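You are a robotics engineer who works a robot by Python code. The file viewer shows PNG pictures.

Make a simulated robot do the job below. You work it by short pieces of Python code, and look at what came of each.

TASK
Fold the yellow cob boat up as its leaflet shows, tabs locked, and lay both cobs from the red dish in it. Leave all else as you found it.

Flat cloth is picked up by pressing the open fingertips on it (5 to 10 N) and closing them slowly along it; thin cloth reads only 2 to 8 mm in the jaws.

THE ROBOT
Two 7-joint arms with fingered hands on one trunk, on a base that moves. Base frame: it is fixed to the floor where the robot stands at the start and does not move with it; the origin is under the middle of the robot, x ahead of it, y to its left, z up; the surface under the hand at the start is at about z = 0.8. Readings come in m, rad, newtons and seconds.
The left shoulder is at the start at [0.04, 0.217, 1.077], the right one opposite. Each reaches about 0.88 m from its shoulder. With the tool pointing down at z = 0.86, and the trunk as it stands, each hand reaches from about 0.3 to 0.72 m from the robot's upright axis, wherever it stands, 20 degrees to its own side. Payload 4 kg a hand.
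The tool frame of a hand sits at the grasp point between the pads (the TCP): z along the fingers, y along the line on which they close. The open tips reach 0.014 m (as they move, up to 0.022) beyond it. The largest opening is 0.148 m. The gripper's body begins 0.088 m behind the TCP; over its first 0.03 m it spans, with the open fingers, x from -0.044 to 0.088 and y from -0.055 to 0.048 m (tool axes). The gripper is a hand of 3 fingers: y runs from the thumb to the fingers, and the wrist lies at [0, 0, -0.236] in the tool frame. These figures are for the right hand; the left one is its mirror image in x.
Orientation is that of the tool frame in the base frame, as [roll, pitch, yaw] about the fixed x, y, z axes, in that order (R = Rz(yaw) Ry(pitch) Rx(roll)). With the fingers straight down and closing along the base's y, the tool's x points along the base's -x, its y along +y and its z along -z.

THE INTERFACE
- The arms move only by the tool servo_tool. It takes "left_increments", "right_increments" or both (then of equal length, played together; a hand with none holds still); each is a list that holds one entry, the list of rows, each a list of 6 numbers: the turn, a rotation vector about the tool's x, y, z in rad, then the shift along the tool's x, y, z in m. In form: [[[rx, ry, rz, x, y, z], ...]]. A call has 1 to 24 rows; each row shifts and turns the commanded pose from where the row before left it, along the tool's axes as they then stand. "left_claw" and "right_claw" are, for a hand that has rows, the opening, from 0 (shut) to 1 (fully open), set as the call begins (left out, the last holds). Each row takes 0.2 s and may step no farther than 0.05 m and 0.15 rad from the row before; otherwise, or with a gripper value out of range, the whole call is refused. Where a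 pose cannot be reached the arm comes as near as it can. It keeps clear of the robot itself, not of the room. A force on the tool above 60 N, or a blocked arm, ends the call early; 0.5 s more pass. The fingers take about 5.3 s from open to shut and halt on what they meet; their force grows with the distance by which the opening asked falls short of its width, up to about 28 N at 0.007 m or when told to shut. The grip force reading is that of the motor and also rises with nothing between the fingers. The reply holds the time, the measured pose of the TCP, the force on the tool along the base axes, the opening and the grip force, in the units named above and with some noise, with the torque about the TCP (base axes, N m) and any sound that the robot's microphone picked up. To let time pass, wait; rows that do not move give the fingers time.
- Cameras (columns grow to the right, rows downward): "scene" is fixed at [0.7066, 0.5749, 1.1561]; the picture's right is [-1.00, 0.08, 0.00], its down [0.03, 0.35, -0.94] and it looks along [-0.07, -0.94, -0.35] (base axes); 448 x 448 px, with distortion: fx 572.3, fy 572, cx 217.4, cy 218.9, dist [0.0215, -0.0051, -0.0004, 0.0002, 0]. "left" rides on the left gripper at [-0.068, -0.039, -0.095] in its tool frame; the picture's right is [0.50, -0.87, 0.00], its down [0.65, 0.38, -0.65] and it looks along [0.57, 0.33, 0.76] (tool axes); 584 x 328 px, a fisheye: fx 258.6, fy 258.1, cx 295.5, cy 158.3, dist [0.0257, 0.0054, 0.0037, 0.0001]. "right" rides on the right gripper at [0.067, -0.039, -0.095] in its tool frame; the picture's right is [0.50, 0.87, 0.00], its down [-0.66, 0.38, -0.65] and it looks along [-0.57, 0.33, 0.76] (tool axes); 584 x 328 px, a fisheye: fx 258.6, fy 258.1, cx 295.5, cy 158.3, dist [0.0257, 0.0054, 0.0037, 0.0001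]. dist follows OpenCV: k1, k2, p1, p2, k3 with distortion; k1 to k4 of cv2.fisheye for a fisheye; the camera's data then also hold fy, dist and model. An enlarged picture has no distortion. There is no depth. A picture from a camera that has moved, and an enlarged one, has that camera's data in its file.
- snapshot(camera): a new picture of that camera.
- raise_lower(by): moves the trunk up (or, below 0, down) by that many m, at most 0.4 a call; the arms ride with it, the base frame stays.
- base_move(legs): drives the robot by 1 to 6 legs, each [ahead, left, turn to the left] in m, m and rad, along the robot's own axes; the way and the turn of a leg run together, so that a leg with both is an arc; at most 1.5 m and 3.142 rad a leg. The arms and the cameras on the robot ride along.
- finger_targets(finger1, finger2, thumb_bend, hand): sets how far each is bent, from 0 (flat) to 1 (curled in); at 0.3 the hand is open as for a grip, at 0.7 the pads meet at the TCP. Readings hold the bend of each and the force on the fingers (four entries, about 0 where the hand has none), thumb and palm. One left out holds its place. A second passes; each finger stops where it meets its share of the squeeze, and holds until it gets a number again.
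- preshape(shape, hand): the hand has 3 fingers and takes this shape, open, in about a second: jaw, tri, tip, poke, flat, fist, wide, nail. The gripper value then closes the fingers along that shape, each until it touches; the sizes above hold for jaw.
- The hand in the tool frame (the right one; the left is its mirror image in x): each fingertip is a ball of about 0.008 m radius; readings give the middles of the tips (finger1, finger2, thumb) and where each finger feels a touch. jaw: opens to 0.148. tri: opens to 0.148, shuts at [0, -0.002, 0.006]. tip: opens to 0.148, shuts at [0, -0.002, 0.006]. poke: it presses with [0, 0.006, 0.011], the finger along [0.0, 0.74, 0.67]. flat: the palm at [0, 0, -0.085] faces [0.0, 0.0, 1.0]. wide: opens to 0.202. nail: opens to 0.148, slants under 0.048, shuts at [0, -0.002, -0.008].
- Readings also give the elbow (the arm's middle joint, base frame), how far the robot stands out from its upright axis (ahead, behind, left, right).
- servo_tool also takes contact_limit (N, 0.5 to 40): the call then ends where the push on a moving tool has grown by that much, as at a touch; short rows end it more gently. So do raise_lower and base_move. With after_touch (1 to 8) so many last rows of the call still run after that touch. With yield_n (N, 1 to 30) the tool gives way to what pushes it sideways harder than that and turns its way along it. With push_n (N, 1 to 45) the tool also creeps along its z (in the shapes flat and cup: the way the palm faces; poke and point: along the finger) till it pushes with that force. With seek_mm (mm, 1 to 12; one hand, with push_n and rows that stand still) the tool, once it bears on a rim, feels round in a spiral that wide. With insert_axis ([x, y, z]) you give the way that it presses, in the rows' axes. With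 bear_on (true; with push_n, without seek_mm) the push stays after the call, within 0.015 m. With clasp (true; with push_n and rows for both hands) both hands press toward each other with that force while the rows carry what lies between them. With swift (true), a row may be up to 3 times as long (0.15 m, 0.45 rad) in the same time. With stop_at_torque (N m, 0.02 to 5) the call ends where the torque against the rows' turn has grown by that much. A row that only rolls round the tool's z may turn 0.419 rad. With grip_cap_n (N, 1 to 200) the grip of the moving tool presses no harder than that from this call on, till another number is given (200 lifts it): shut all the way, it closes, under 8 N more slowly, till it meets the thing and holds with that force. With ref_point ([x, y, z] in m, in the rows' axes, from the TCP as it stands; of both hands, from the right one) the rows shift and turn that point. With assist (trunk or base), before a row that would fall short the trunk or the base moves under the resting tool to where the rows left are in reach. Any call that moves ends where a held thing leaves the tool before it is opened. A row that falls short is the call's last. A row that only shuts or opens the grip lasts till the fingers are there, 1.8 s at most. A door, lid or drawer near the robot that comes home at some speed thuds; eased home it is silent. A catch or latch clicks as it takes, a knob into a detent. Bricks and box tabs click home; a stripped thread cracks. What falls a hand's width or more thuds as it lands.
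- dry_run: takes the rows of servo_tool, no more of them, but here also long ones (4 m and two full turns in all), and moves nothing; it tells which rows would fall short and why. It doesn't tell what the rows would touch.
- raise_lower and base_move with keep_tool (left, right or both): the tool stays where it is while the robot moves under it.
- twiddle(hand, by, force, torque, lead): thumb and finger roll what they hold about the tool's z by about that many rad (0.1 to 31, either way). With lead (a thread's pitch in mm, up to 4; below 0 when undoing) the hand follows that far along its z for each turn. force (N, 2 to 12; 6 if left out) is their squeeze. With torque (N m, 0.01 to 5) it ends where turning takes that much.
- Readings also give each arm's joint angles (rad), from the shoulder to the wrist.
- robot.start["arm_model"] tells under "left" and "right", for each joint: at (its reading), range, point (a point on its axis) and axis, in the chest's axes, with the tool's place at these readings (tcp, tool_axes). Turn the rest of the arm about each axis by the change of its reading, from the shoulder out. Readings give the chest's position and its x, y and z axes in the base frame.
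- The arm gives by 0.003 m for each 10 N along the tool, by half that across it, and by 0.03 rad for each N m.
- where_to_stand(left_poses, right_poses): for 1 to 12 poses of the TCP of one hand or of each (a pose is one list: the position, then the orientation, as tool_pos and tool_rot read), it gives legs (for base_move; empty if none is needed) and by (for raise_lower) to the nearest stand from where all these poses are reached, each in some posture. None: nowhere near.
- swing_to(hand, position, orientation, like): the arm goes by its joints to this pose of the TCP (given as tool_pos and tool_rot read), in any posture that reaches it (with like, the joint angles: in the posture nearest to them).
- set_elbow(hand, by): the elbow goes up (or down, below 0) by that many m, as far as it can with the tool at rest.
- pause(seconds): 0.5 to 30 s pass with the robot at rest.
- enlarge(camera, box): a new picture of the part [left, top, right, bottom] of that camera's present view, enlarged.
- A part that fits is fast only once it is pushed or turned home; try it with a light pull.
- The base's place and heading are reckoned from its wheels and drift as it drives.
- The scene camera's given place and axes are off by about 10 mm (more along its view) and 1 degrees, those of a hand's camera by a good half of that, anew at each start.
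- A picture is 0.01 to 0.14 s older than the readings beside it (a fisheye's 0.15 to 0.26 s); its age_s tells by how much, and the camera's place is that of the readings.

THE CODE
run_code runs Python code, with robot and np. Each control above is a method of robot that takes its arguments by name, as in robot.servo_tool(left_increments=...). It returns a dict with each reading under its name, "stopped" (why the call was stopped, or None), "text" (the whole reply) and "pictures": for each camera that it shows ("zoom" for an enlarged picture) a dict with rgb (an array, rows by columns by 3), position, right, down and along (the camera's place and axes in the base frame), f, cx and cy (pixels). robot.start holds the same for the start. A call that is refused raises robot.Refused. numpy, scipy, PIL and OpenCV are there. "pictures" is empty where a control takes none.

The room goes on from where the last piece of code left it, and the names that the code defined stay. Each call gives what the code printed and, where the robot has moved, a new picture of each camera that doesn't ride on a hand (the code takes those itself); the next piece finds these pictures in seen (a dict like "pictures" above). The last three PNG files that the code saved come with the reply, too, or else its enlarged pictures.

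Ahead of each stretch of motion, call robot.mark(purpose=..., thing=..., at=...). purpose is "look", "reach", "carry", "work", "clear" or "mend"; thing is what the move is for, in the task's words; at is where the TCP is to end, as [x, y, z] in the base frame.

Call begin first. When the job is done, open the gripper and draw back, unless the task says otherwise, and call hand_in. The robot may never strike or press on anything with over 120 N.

Request:
begin()

```text
The code runs in /workdir/runs/start0.
clock: 0.0
left_tool_pos: [0.5082, 0.1078, 0.9866]
left_tool_rot: [3.14, -0.001, 3.14]
left_ft_force: [0.1, 0.2, 0.7]
left_wrist_torque: [0.01, 0.04, 0.0]
left_grip_width: 0.1479
left_finger_force: 0.1
left_shape: jaw
left_bend: [0.3, 0.3, 0.3]
left_finger forces: [0.1, 0.1, 0.1, 0.0, 0.1, 0.0]
left_fingertips: [[-0.0709, 0.0406, 0.0058], [0.0712, 0.0415, 0.0061], [-0.0005, -0.0819, 0.006]]
left_joint angles: [1.955, 0.447, -1.686, 1.588, -1.88, 1.979, -1.091]
left_elbow: [0.3574, 0.3458, 1.2031]
right_tool_pos: [0.3237, -0.2063, 1.0027]
right_tool_rot: [3.141, 0.001, 3.141]
right_ft_force: [0.1, -0.6, 1.2]
right_wrist_torque: [-0.02, -0.03, 0.02]
right_grip_width: 0.1483
right_finger_force: 0.1
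right_shape: jaw
right_bend: [0.3, 0.3, 0.3]
right_finger forces: [0.0, 0.1, 0.1, 0.0, 0.0, 0.0]
right_fingertips: [[0.0712, 0.0409, 0.0062], [-0.0712, 0.0407, 0.0056], [0.0001, -0.0823, 0.0063]]
right_joint angles: [1.717, 0.805, -1.073, 2.316, -2.044, 2.492, 2.222]
right_elbow: [0.3059, -0.4626, 1.1304]
trunk travel left (down, up): [-0.246, 0.259]
robot x, y, heading: [-0.002, 0.0004, 0.0]
stands out: [0.602, 0.276, 0.415, 0.537]
chest position: [0.004, -0.001, 1.0754]
chest axes: [[1.0, 0.0, -0.0044], [0.0, 1.0, 0.0006], [0.0044, -0.0006, 1.0]]
at 0 s; pictures: scene
```

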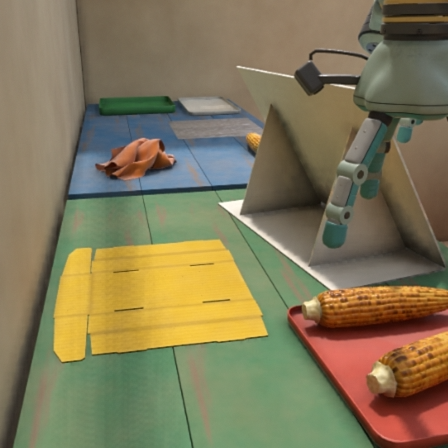

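```python
from PIL import Image
import os
print(robot.start.keys())
print(robot.start['text'])
print(robot.start['arm_model'])
def save(p,name,scale=1):
    im=Image.fromarray(p['rgb'])
    if scale!=1: im=im.resize((int(im.width*scale),int(im.height*scale)),Image.LANCZOS)
    im.save(name)
P={}
for c in ['scene','left','right']:
    r=robot.snapshot(camera=c)
    p=r['pictures'][c]; P[c]=p
    print(c,{k:v for k,v in p.items() if k!='rgb'})
    save(p,c+'.png',2)
```

```text
dict_keys(['stopped', 'text', 'clock', 'left_tool_pos', 'left_tool_rot', 'left_ft_force', 'left_wrist_torque', 'left_grip_width', 'left_finger_force', 'left_shape', 'left_bend', 'left_finger forces', 'left_fingertips', 'left_joint angles', 'left_elbow', 'right_tool_pos', 'right_tool_rot', 'right_ft_force', 'right_wrist_torque', 'right_grip_width', 'right_finger_force', 'right_shape', 'right_bend', 'right_finger forces', 'right_fingertips', 'right_joint angles', 'right_elbow', 'trunk travel left (down, up)', 'robot x, y, heading', 'stands out', 'chest position', 'chest axes', 'pictures', 'arm_model'])
clock: 0.0
left_tool_pos: [0.5082, 0.1078, 0.9866]
left_tool_rot: [3.14, -0.001, 3.14]
left_ft_force: [0.1, 0.2, 0.7]
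left_wrist_torque: [0.01, 0.04, 0.0]
left_grip_width: 0.1479
left_finger_force: 0.1
left_shape: jaw
left_bend: [0.3, 0.3, 0.3]
left_finger forces: [0.1, 0.1, 0.1, 0.0, 0.1, 0.0]
left_fingertips: [[-0.0709, 0.0406, 0.0058], [0.0712, 0.0415, 0.0061], [-0.0005, -0.0819, 0.006]]
left_joint angles: [1.955, 0.447, -1.686, 1.588, -1.88, 1.979, -1.091]
left_elbow: [0.3574, 0.3458, 1.2031]
right_tool_pos: [0.3237, -0.2063, 1.0027]
right_tool_rot: [3.141, 0.001, 3.141]
right_ft_force: [0.1, -0.6, 1.2]
right_wrist_torque: [-0.02, -0.03, 0.02]
right_grip_width: 0.1483
right_finger_force: 0.1
right_shape: jaw
right_bend: [0.3, 0.3, 0.3]
right_finger forces: [0.0, 0.1, 0.1, 0.0, 0.0, 0.0]
right_fingertips: [[0.0712, 0.0409, 0.0062], [-0.0712, 0.0407, 0.0056], [0.0001, -0.0823, 0.0063]]
right_joint angles: [1.717, 0.805, -1.073, 2.316, -2.044, 2.492, 2.222]
right_elbow: [0.3059, -0.4626, 1.1304]
trunk travel left (down, up): [-0.246, 0.259]
robot x, y, heading: [-0.002, 0.0004, 0.0]
stands out: [0.602, 0.276, 0.415, 0.537]
chest position: [0.004, -0.001, 1.0754]
chest axes: [[1.0, 0.0, -0.0044], [0.0, 1.0, 0.0006], [0.0044, -0.0006, 1.0]]
{'left': {'at': [1.95425, 0.44628, -1.68512, 1.5879, -1.87902, 1.97868, -1.09118], 'range': [[-1.15192, 2.96706], [-0.40143, 2.56563], [-2.56563, 2.56563], [0.03491, 2.51327], [-2.86234, 2.86234], [-2.86234, 2.86234], [-3.00197, 3.00197]], 'point': [[0.0352, 0.147, 0.0009], [0.0352, 0.2172, 0.0009], [0.1267, 0.2645, 0.0382], [0.3535, 0.3479, 0.1271], [0.4166, 0.2801, 0.1419], [0.497, 0.1095, 0.1516], [0.4975, 0.1095, 0.0966]], 'axis': [[0.0, -1.0, 0.0006], [-0.3783, 0.0005, 0.9257], [-0.835, -0.4318, -0.341], [0.3302, 0.1024, -0.9383], [-0.4257, 0.9034, -0.0512], [0.3955, 0.7685, 0.503], [-0.0081, 0.0005, 1.0]], 'slides': [False, False, False, False,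 False, False, False], 'tcp': [0.4989, 0.1094, -0.0841], 'tool_axes': [[-1.0, -0.0002, -0.0081], [-0.0002, 1.0, -0.0005], [0.0081, -0.0005, -1.0]]}, 'right': {'at': [1.71688, 0.80495, -1.07355, 2.31605, -2.04465, 2.49198, 2.2218], 'range': [[-1.15192, 2.96706], [-0.40143, 2.56563], [-2.56563, 2.56563], [0.03491, 2.51327], [-2.86234, 2.86234], [-2.86234, 2.86234], [-3.00197, 3.00197]], 'point': [[0.0352, -0.1458, 0.0011], [0.0352, -0.2159, 0.0011], [0.1103, -0.2949, 0.0125], [0.3022, -0.4609, 0.0562], [0.3236, -0.3811, 0.1008], [0.3129, -0.2042, 0.166], [0.3133, -0.2042, 0.111]], 'axis': [[0.0, -1.0, 0.0006], [0.1499, -0.0006, -0.9887], [0.6853, -0.7207, 0.1043], [-0.4717, -0.3301, 0.8176], [-0.0569, 0.9367, 0.3454], [-0.5202, 0.6886, -0.5052], [0.0081, -0.0012, -1.0]], 'slides': [False, False, False, False, False, False, False], 'tcp': [0.3148, -0.2044, -0.0697], 'tool_axes': [[-1.0, 0.0008, -0.0081], [0.0008, 1.0, -0.0012], [0.0081, -0.0012, -1.0]]}}
scene {'position': array([0.7066, 0.5749, 1.1561]), 'right': array([-0.9969,  0.0782,  0.    ]), 'down': array([ 0.0271,  0.3459, -0.9379]), 'along': array([-0.0734, -0.935 , -0.347 ]), 'f': 572.3, 'cx': 217.4, 'cy': 218.9, 'fy': 572.0, 'dist': array([ 0.0215, -0.0051, -0.0004,  0.0002,  0.    ]), 'model': 'radial', 'age_s': 0.054}
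left {'position': array([0.5757, 0.0695, 1.0814]), 'right': array([-4.998e-01, -8.661e-01, -1.000e-04]), 'down': array([-0.6553,  0.3781,  0.6539]), 'along': array([-0.5663,  0.3269, -0.7566]), 'f': 258.6, 'cx': 295.5, 'cy': 158.3, 'fy': 258.1, 'dist': array([0.0257, 0.0054, 0.0037, 0.0001]), 'model': 'fisheye', 'age_s': 0.169}
right {'position': array([ 0.2573, -0.2428,  1.0986]), 'right': array([-0.4983,  0.867 ,  0.0014]), 'down': array([0.6565, 0.3764, 0.6537]), 'along': array([ 0.5663,  0.3267, -0.7568]), 'f': 258.6, 'cx': 295.5, 'cy': 158.3, 'fy': 258.1, 'dist': array([0.0257, 0.0054, 0.0037, 0.0001]), 'model': 'fisheye', 'age_s': 0.213}
at 0 s; pictures: scene.png, left.png, right.png
```

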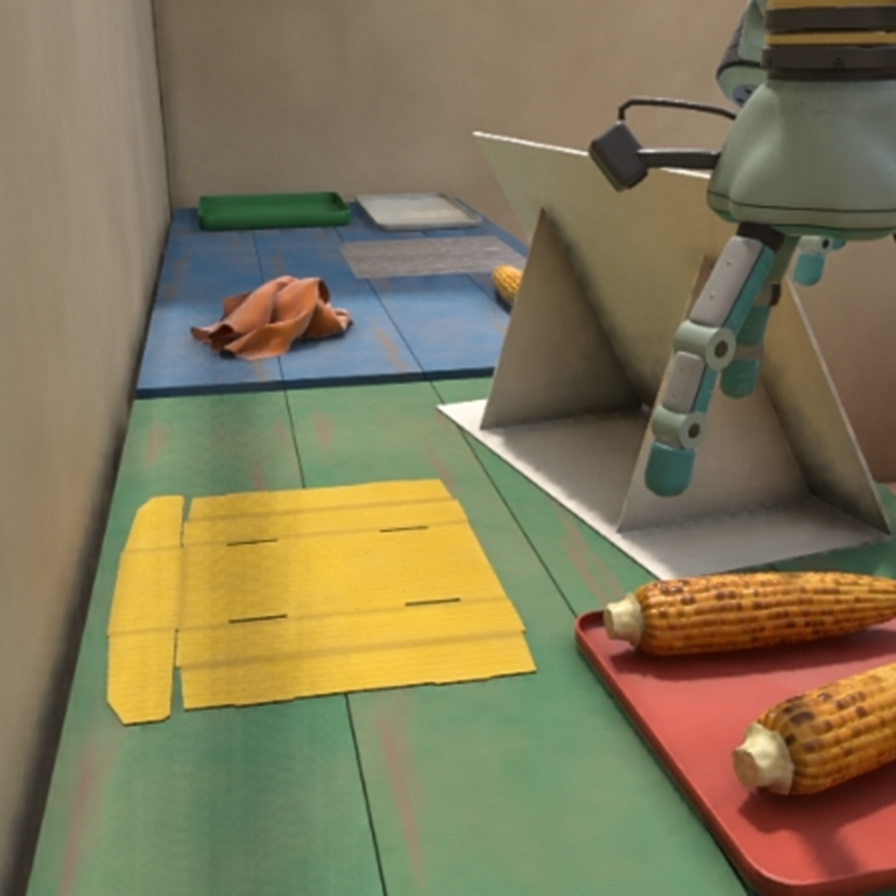

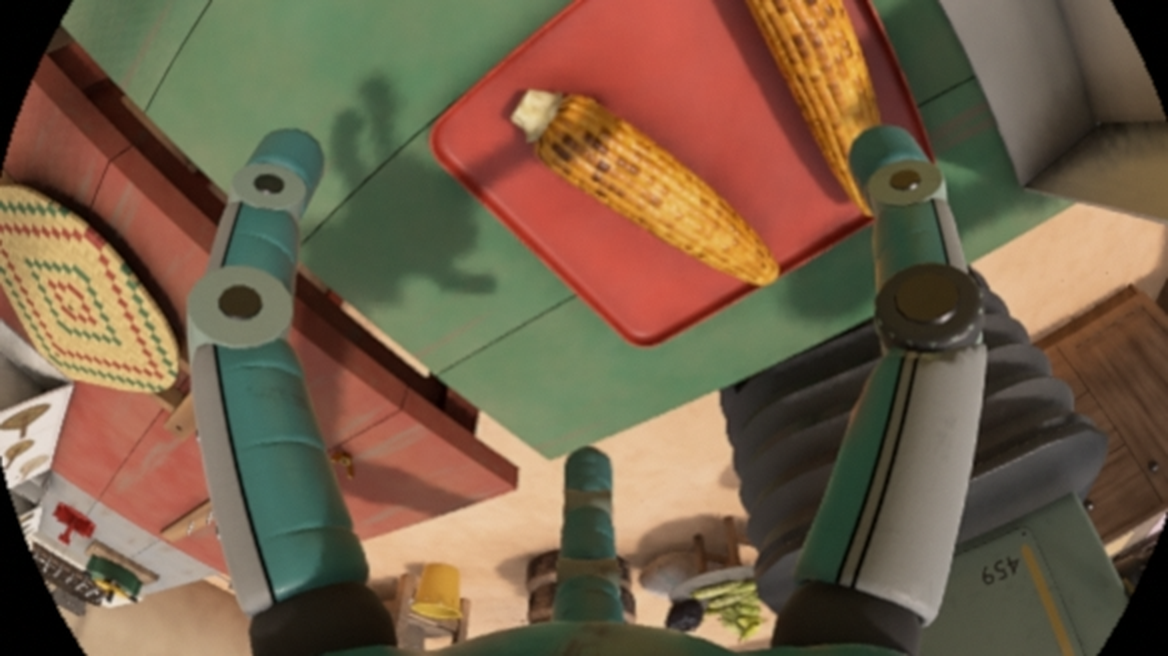

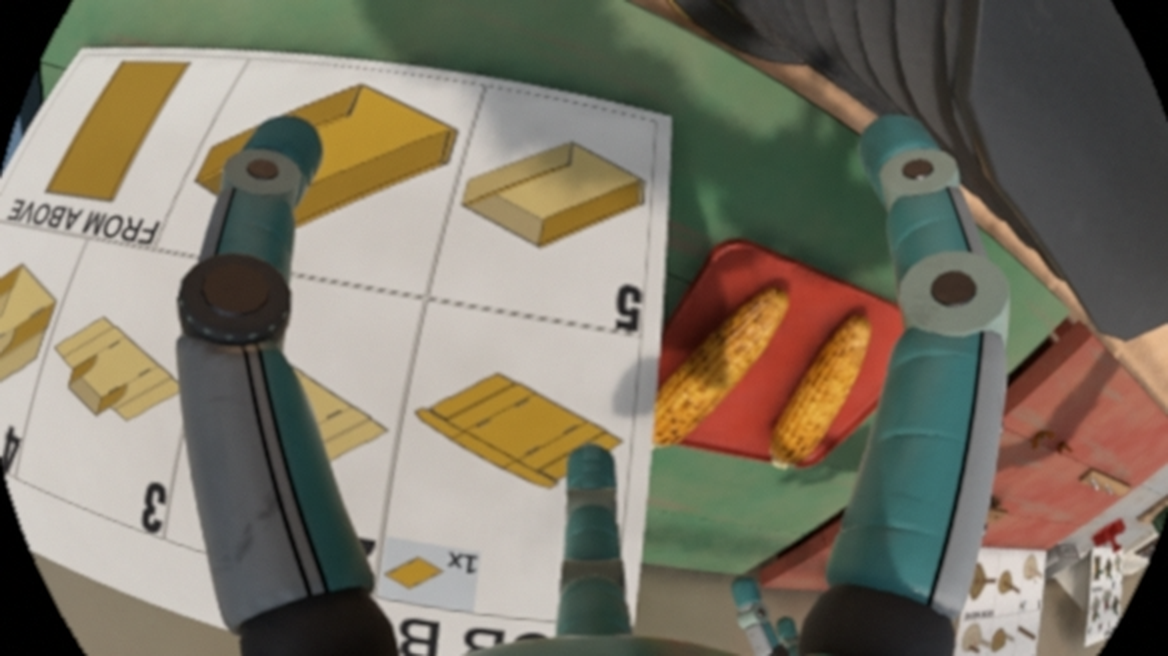

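```python
def zoom(cam,box,name=None,rot=False,scale=1):
    r=robot.enlarge(camera=cam,box=box)
    p=r['pictures']['zoom']
    if name:
        im=Image.fromarray(p['rgb'])
        if rot: im=im.rotate(180)
        if scale!=1: im=im.resize((int(im.width*scale),int(im.height*scale)),Image.LANCZOS)
        im.save(name)
    return p
p=zoom('right',[190,160,330,300],'z1.png',True,2); print(p['rgb'].shape,{k:v for k,v in p.items() if k!='rgb'})
p=zoom('right',[0,110,130,270],'z2.png',True,2)
p=zoom('right',[210,40,340,170],'z3.png',True,2)
```

```text
(584, 584, 3) {'position': array([ 0.2573, -0.2428,  1.0986]), 'right': array([-0.4983,  0.867 ,  0.0014]), 'down': array([0.6565, 0.3764, 0.6537]), 'along': array([ 0.5663,  0.3267, -0.7568]), 'f': 918.8, 'cx': 443.0, 'cy': -6.4, 'age_s': 0.213}
at 0 s; pictures: z1.png, z2.png, z3.png
```

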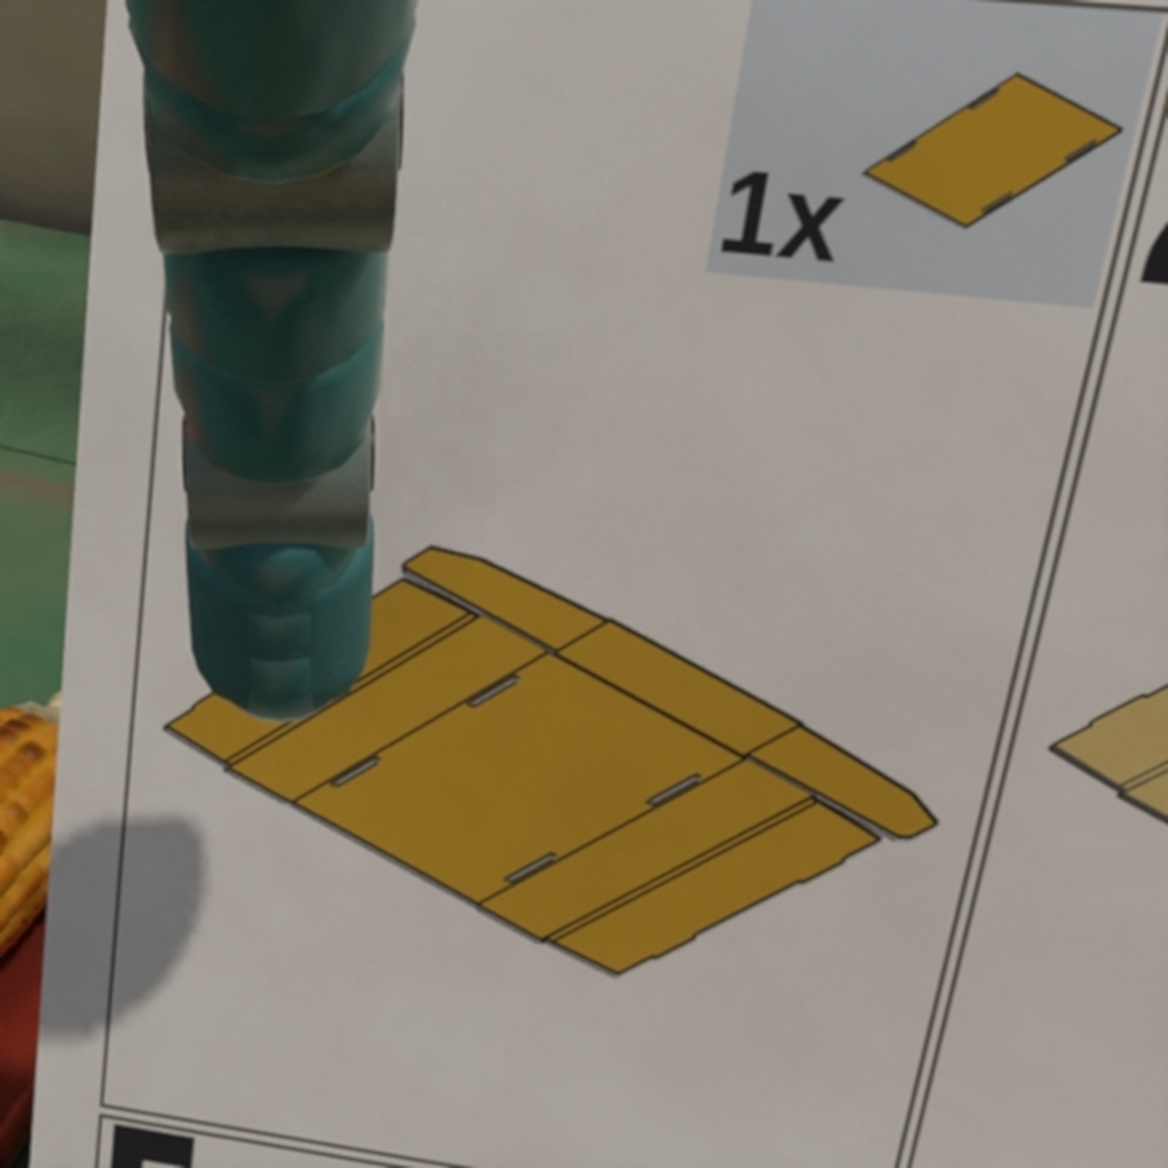

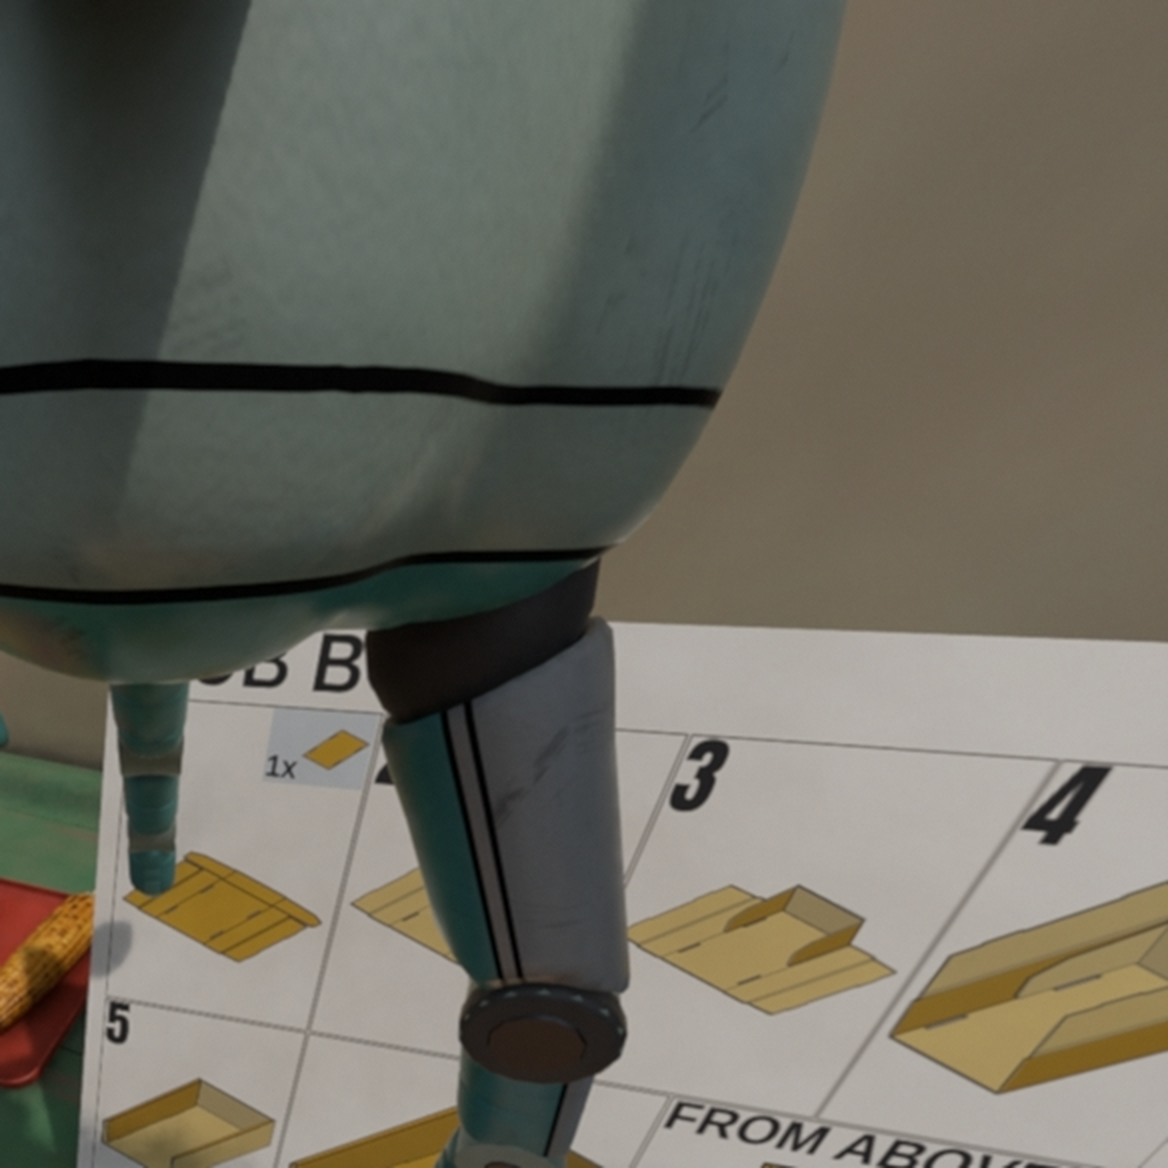

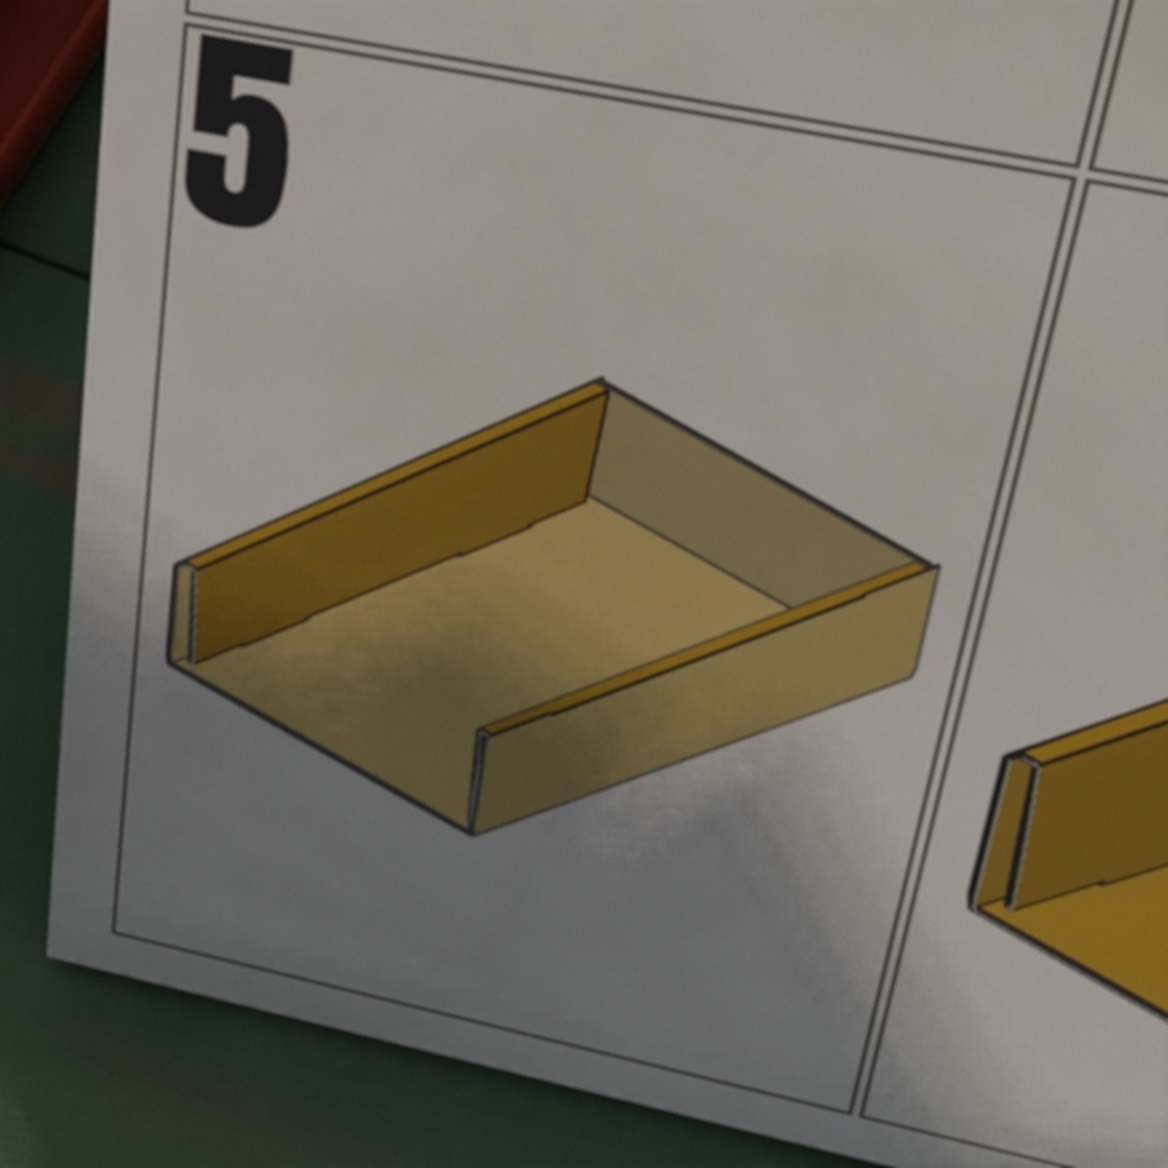

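```python
p=zoom('right',[25,150,95,220],'z1.png',True,2)
p=zoom('right',[0,125,40,200],'z2.png',True,2)
p=zoom('right',[90,30,240,130],'z3.png',True,2)
```

```text
at 0 s; pictures: z1.png, z2.png, z3.png
```

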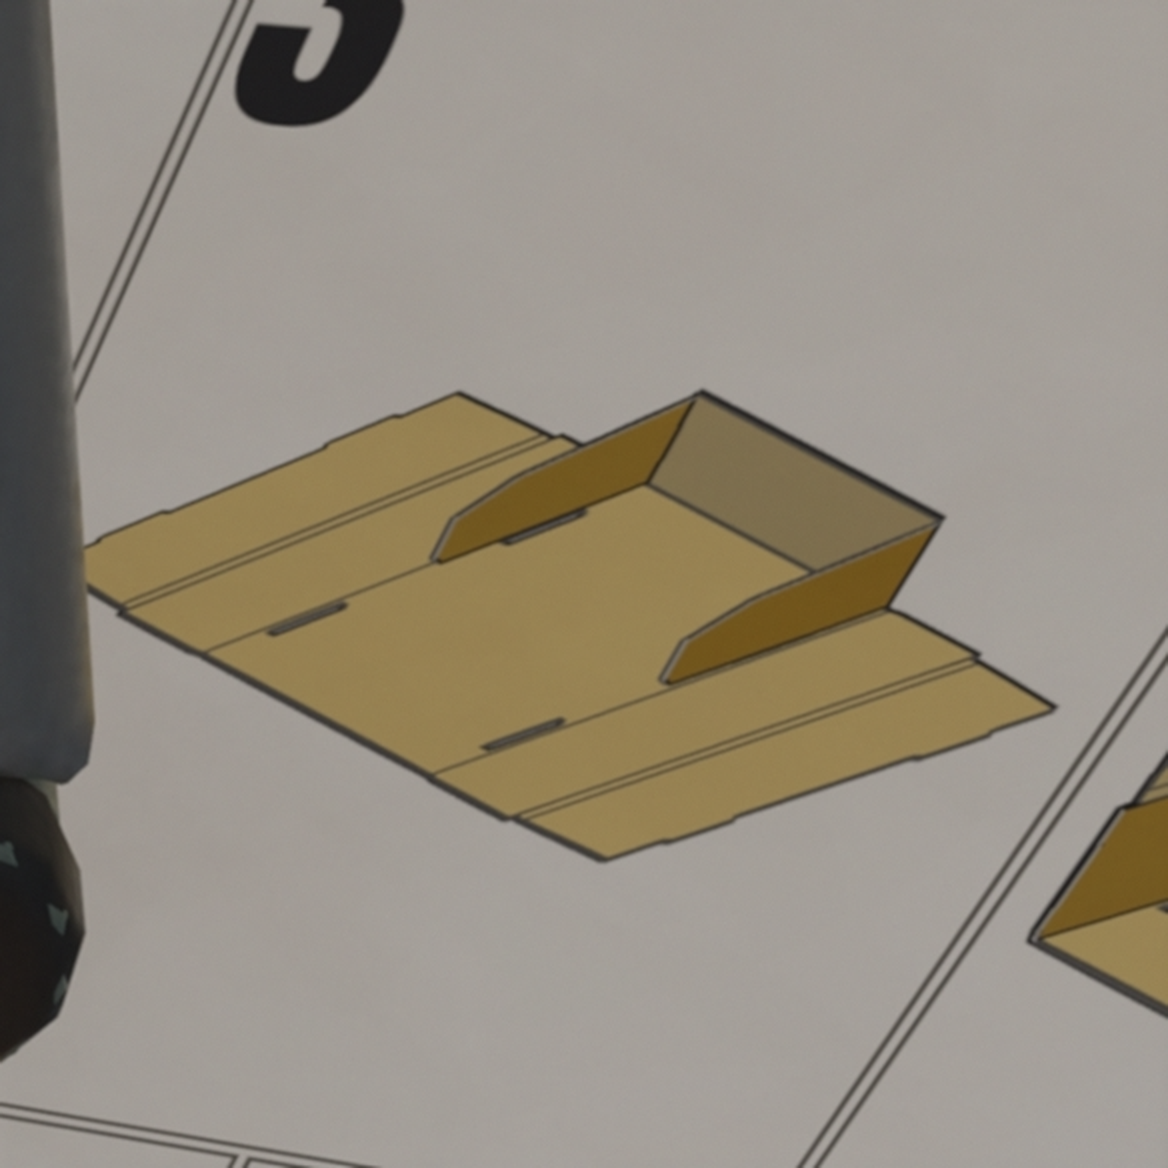

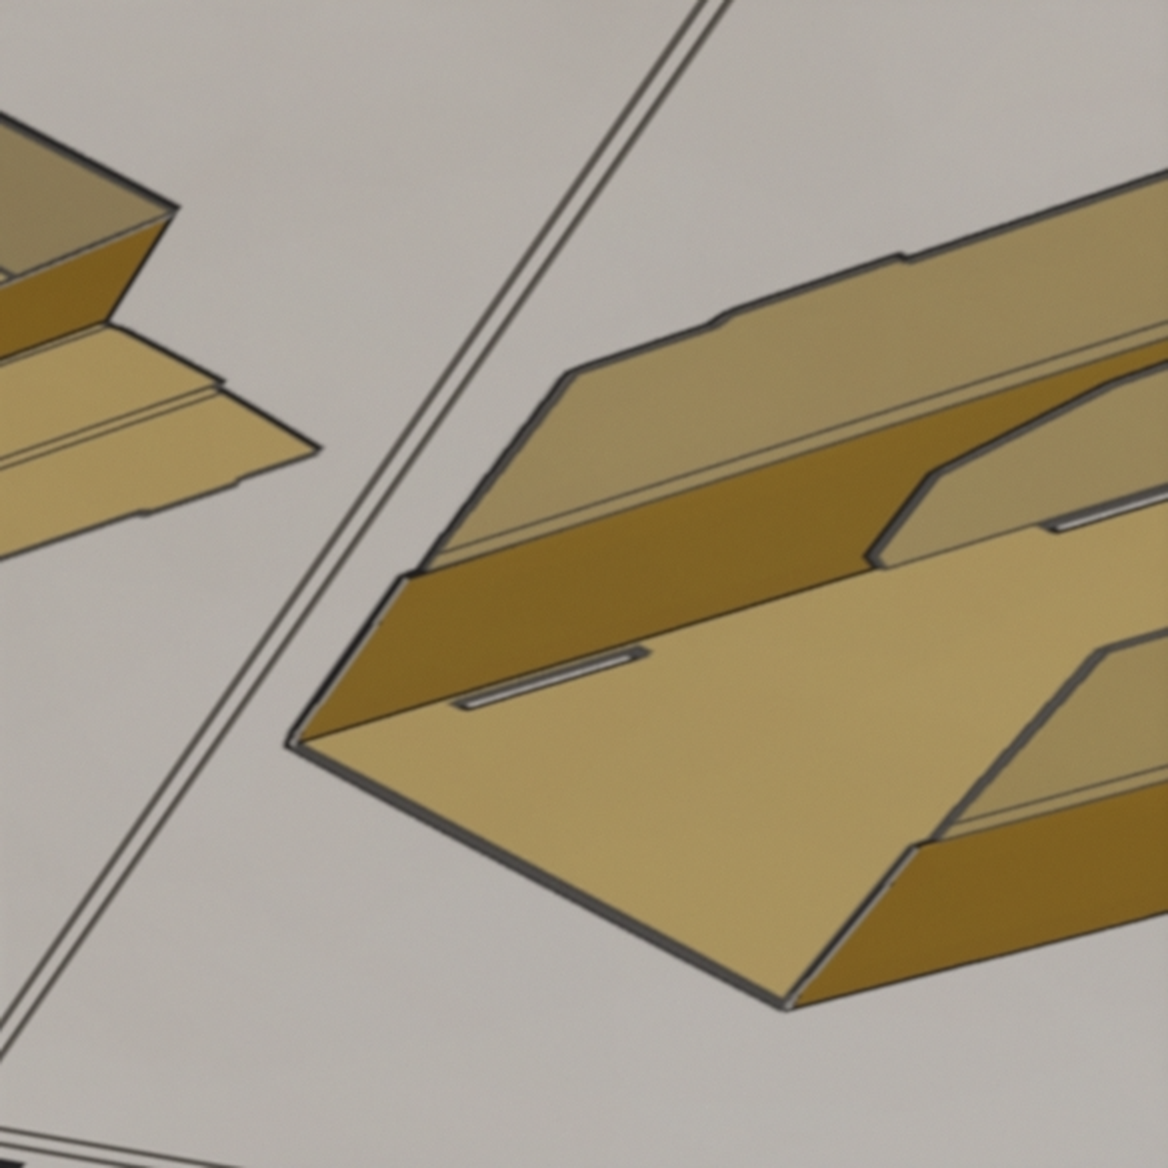

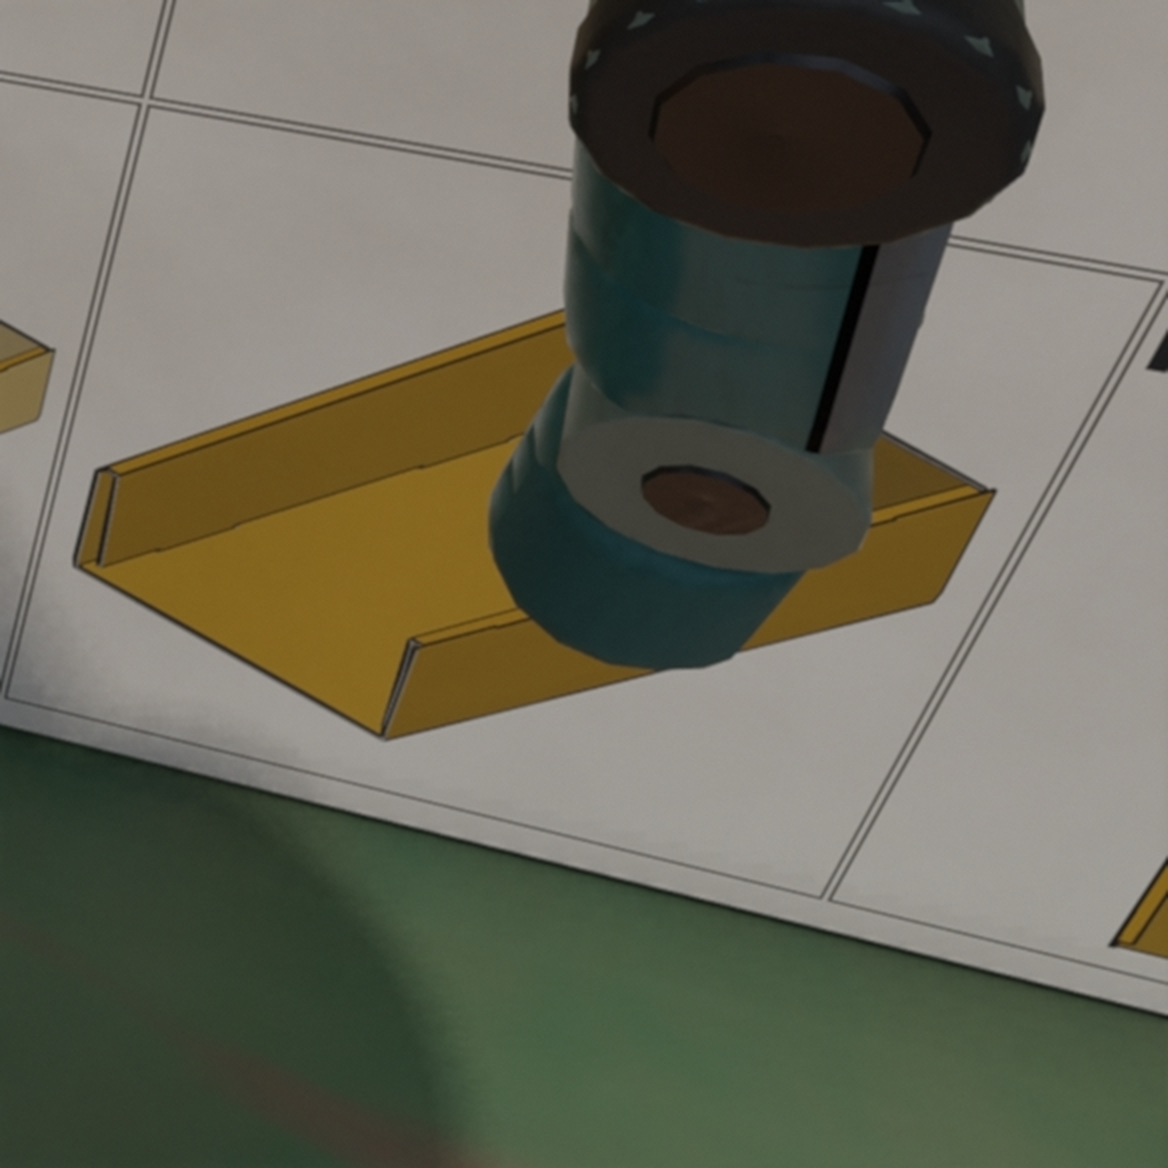

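```python
Z0=zoom('scene',[45,185,275,415],'z1.png',False,2); print(Z0['rgb'].shape,{k:v for k,v in Z0.items() if k!='rgb'})
Z1=zoom('scene',[45,235,175,365],'z2.png',False,2)
Z2=zoom('scene',[155,230,275,350],'z3.png',False,2)
```

```text
(448, 448, 3) {'position': array([0.7066, 0.5749, 1.1561]), 'right': array([-0.9969,  0.0782,  0.    ]), 'down': array([ 0.0271,  0.3459, -0.9379]), 'along': array([-0.0734, -0.935 , -0.347 ]), 'f': 1116.1, 'cx': 335.6, 'cy': 66.1, 'age_s': 0.054}
at 0 s; pictures: z1.png, z2.png, z3.png
```

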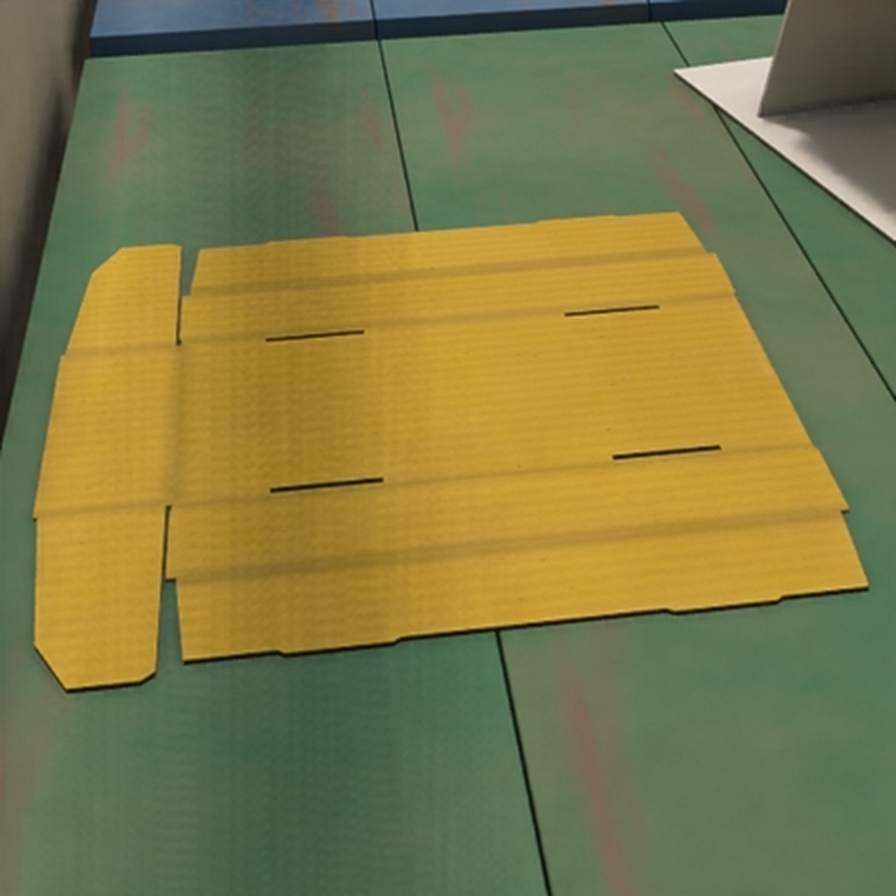

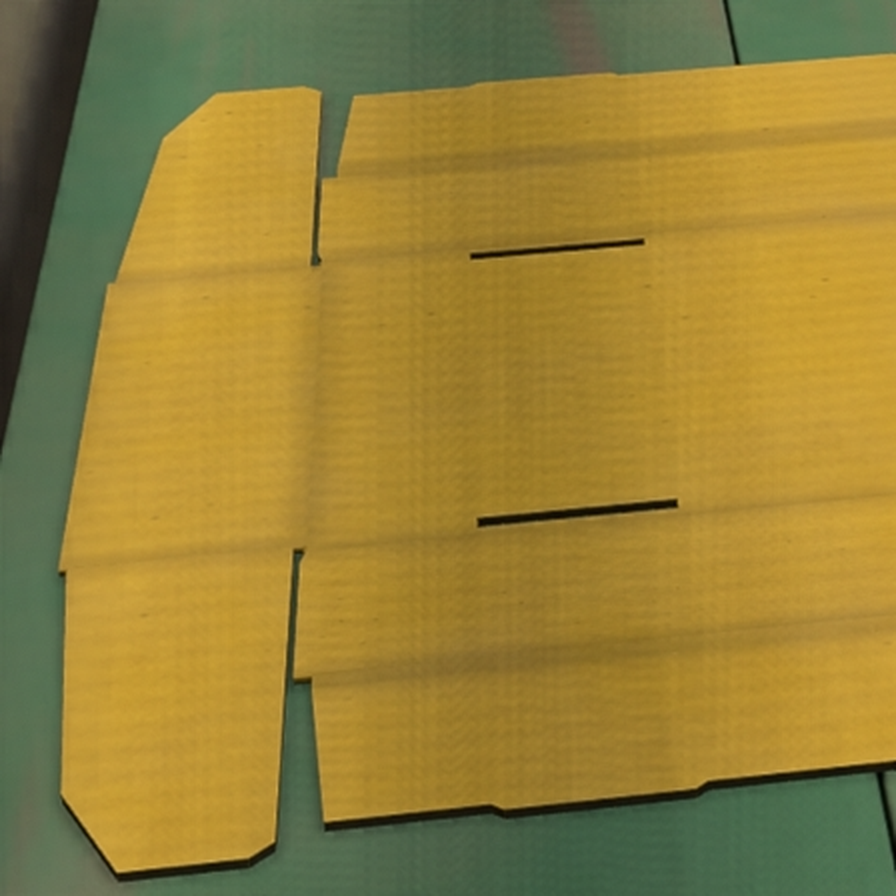

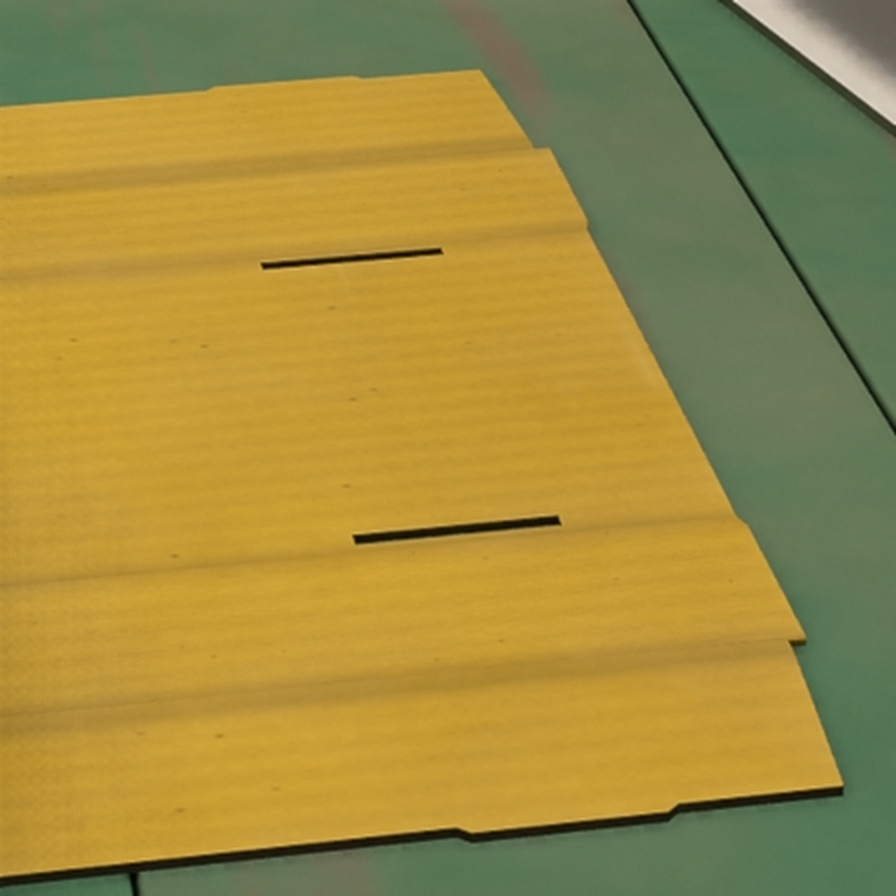

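```python
import cv2
from scipy.spatial.transform import Rotation as Rot
np.set_printoptions(precision=4,suppress=True)
def ray(p,u,v):
    fy=p.get('fy',p['f'])
    K=np.array([[p['f'],0,p['cx']],[0,fy,p['cy']],[0,0,1.]])
    pt=np.array([[[u,v]]],float)
    if p.get('model')=='fisheye':
        xd=(u-p['cx'])/p['f']; yd=(v-p['cy'])/fy; td=np.hypot(xd,yd); t=td; k=p['dist']
        for i in range(30): t=td/(1+k[0]*t**2+k[1]*t**4+k[2]*t**6+k[3]*t**8)
        d=np.array([np.sin(t)*xd/max(td,1e-9),np.sin(t)*yd/max(td,1e-9),np.cos(t)])
    elif p.get('model')=='radial':
        n=cv2.undistortPoints(pt,K,p['dist'])[0,0]; d=np.array([n[0],n[1],1])
    else: d=np.array([(u-p['cx'])/p['f'],(v-p['cy'])/fy,1])
    w=d[0]*p['right']+d[1]*p['down']+d[2]*p['along']
    return w/np.linalg.norm(w)
def hit(p,u,v,z=0.8):
    w=ray(p,u,v); return p['position']+w*(z-p['position'][2])/w[2]
def proj(p,X):
    X=np.asarray(X,float); d=X-p['position']
    x=d@p['right'];y=d@p['down'];z=d@p['along']; fy=p.get('fy',p['f'])
    if p.get('model')=='fisheye':
        r=np.hypot(x,y); t=np.arctan2(r,z);k=p['dist']; td=t*(1+k[0]*t**2+k[1]*t**4+k[2]*t**6+k[3]*t**8)
        return np.stack([p['cx']+p['f']*td*x/np.maximum(r,1e-9),p['cy']+fy*td*y/np.maximum(r,1e-9)],-1)
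    z=np.maximum(z,1e-4)
    x=x/z;y=y/z
    if p.get('model')=='radial':
        k=p['dist'];r2=x*x+y*y;s=1+k[0]*r2+k[1]*r2**2
        x,y=x*s+2*k[2]*x*y+k[3]*(r2+2*x*x),y*s+k[2]*(r2+2*y*y)+2*k[3]*x*y
    return np.stack([p['cx']+p['f']*x,p['cy']+fy*y],-1)
def h2(p,u,v,z=0.8,s=2): return hit(p,(u+.5)/s-.5,(v+.5)/s-.5,z)
for n,p,u,v in [('earR tip out',Z1,217,94),('earR tip in',Z1,305,87),('earR c',Z1,321,92),('earR taper',Z1,163,138),('end R top',Z1,108,284),('end L top',Z1,60,571),('base R far',Z1,321,262),('base L far',Z1,304,549),
 ('earL taper',Z1,62,795),('earL tip out',Z1,118,873),('earL tip in',Z1,250,859),('earL c',Z1,275,843),('wallL far top',Z1,295,679),('inL far 0',Z1,312,678),('inL far tip',Z1,325,823),('tab',Z1,494,805),('tab',Z1,506,810),('tab',Z1,696,790),('tab',Z1,707,782),
 ('wallR far top',Z1,322,179),('inR far tip',Z1,354,96),('slotRfar',Z1,471,256),('slotRfar',Z1,644,241),('slotLfar',Z1,478,522),('slotLfar',Z1,677,503),
 ('inR near tip',Z2,481,70),('wallR near top',Z2,549,149),('base R near',Z2,587,226),('base L near',Z2,737,518),('wallL near top',Z2,805,639),('inL near tip',Z2,843,786),('slot',Z2,262,266),('slot',Z2,442,251),('slot',Z2,354,540),('slot',Z2,560,520),
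 ('table corner',Z0,86,58),('table edge',Z0,0,450),('stand corner',Z0,675,71)]:
    print(n,h2(p,u,v,0.802))
S=P['scene']
for n,u,v in [('stand c1',438,406),('stand c2',660,578),('stand c3',892,538),('dish',577,620),('dish',765,890),('table edge',25,890)]:
    print(n,h2(S,u,v,0.802))
def topview(p,x0,x1,y0,y1,res=0.001,z=0.8,grid=0.05):
    xs=np.arange(x1,x0,-res); ys=np.arange(y1,y0,-res)
    X,Y=np.meshgrid(xs,ys,indexing='ij')
    uv=proj(p,np.stack([X,Y,np.full_like(X,z)],-1)).astype(np.float32)
    im=cv2.remap(p['rgb'],uv[...,0],uv[...,1],cv2.INTER_CUBIC).copy()
    if grid:
        for x in np.arange(np.ceil(x0/grid)*grid,x1,grid):
            r=int(round((x1-x)/res)); cv2.line(im,(0,r),(12,r),(255,255,255),1); cv2.putText(im,'%.2f'%x,(14,r+4),0,0.4,(255,255,255),1)
            for y in np.arange(np.ceil(y0/grid)*grid,y1,grid):
                c=int(round((y1-y)/res)); cv2.circle(im,(c,r),1,(255,255,255),-1)
        for y in np.arange(np.ceil(y0/grid)*grid,y1,grid):
            c=int(round((y1-y)/res)); cv2.putText(im,'%.2f'%y,(c-16,14),0,0.4,(255,255,255),1)
    return im
for c in P: Image.fromarray(topview(P[c],0.15,1.0,-0.55,0.55)).save('top_'+c+'.png')
```

```text
earR tip out [ 0.8616 -0.2631  0.802 ]
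earR tip in [ 0.8423 -0.2656  0.802 ]
earR c [ 0.8383 -0.2624  0.802 ]
earR taper [ 0.8698 -0.2391  0.802 ]
end R top [ 0.8689 -0.1656  0.802 ]
end L top [ 0.857  -0.0495  0.802 ]
base R far [ 0.827  -0.1726  0.802 ]
base L far [ 0.8151 -0.054   0.802 ]
earL taper [0.8434 0.022  0.802 ]
earL tip out [0.8307 0.0445 0.802 ]
earL tip in [0.8109 0.0423 0.802 ]
earL c [0.8077 0.0382 0.802 ]
wallL far top [ 0.8109 -0.0102  0.802 ]
inL far 0 [ 0.8081 -0.0103  0.802 ]
inL far tip [0.8006 0.0332 0.802 ]
tab [0.7744 0.0302 0.802 ]
tab [0.7724 0.0318 0.802 ]
tab [0.7426 0.0284 0.802 ]
tab [0.7409 0.0263 0.802 ]
wallR far top [ 0.832  -0.2143  0.802 ]
inR far tip [ 0.8305 -0.2595  0.802 ]
slotRfar [ 0.7965 -0.1731  0.802 ]
slotRfar [ 0.7612 -0.1775  0.802 ]
slotLfar [ 0.7851 -0.0613  0.802 ]
slotLfar [ 0.7496 -0.0655  0.802 ]
inR near tip [ 0.636  -0.2835  0.802 ]
wallR near top [ 0.6254 -0.2393  0.802 ]
base R near [ 0.6216 -0.2002  0.802 ]
base L near [ 0.6084 -0.0769  0.802 ]
wallL near top [ 0.603  -0.0349  0.802 ]
inL near tip [0.604 0.01  0.802]
slot [ 0.6869 -0.1864  0.802 ]
slot [ 0.6513 -0.1906  0.802 ]
slot [ 0.6749 -0.0743  0.802 ]
slot [ 0.639  -0.0786  0.802 ]
table corner [ 0.9167 -0.5101  0.802 ]
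table edge [ 0.8765 -0.0955  0.802 ]
stand corner [ 0.6232 -0.4667  0.802 ]
stand c1 [ 0.6221 -0.4686  0.802 ]
stand c2 [ 0.5028 -0.0985  0.802 ]
stand c3 [ 0.3204 -0.1472  0.802 ]
dish [ 0.5692 -0.0467  0.802 ]
dish [0.5342 0.1907 0.802 ]
table edge [0.8515 0.1656 0.802 ]
at 0 s; pictures: top_scene.png, top_left.png, top_right.png
```

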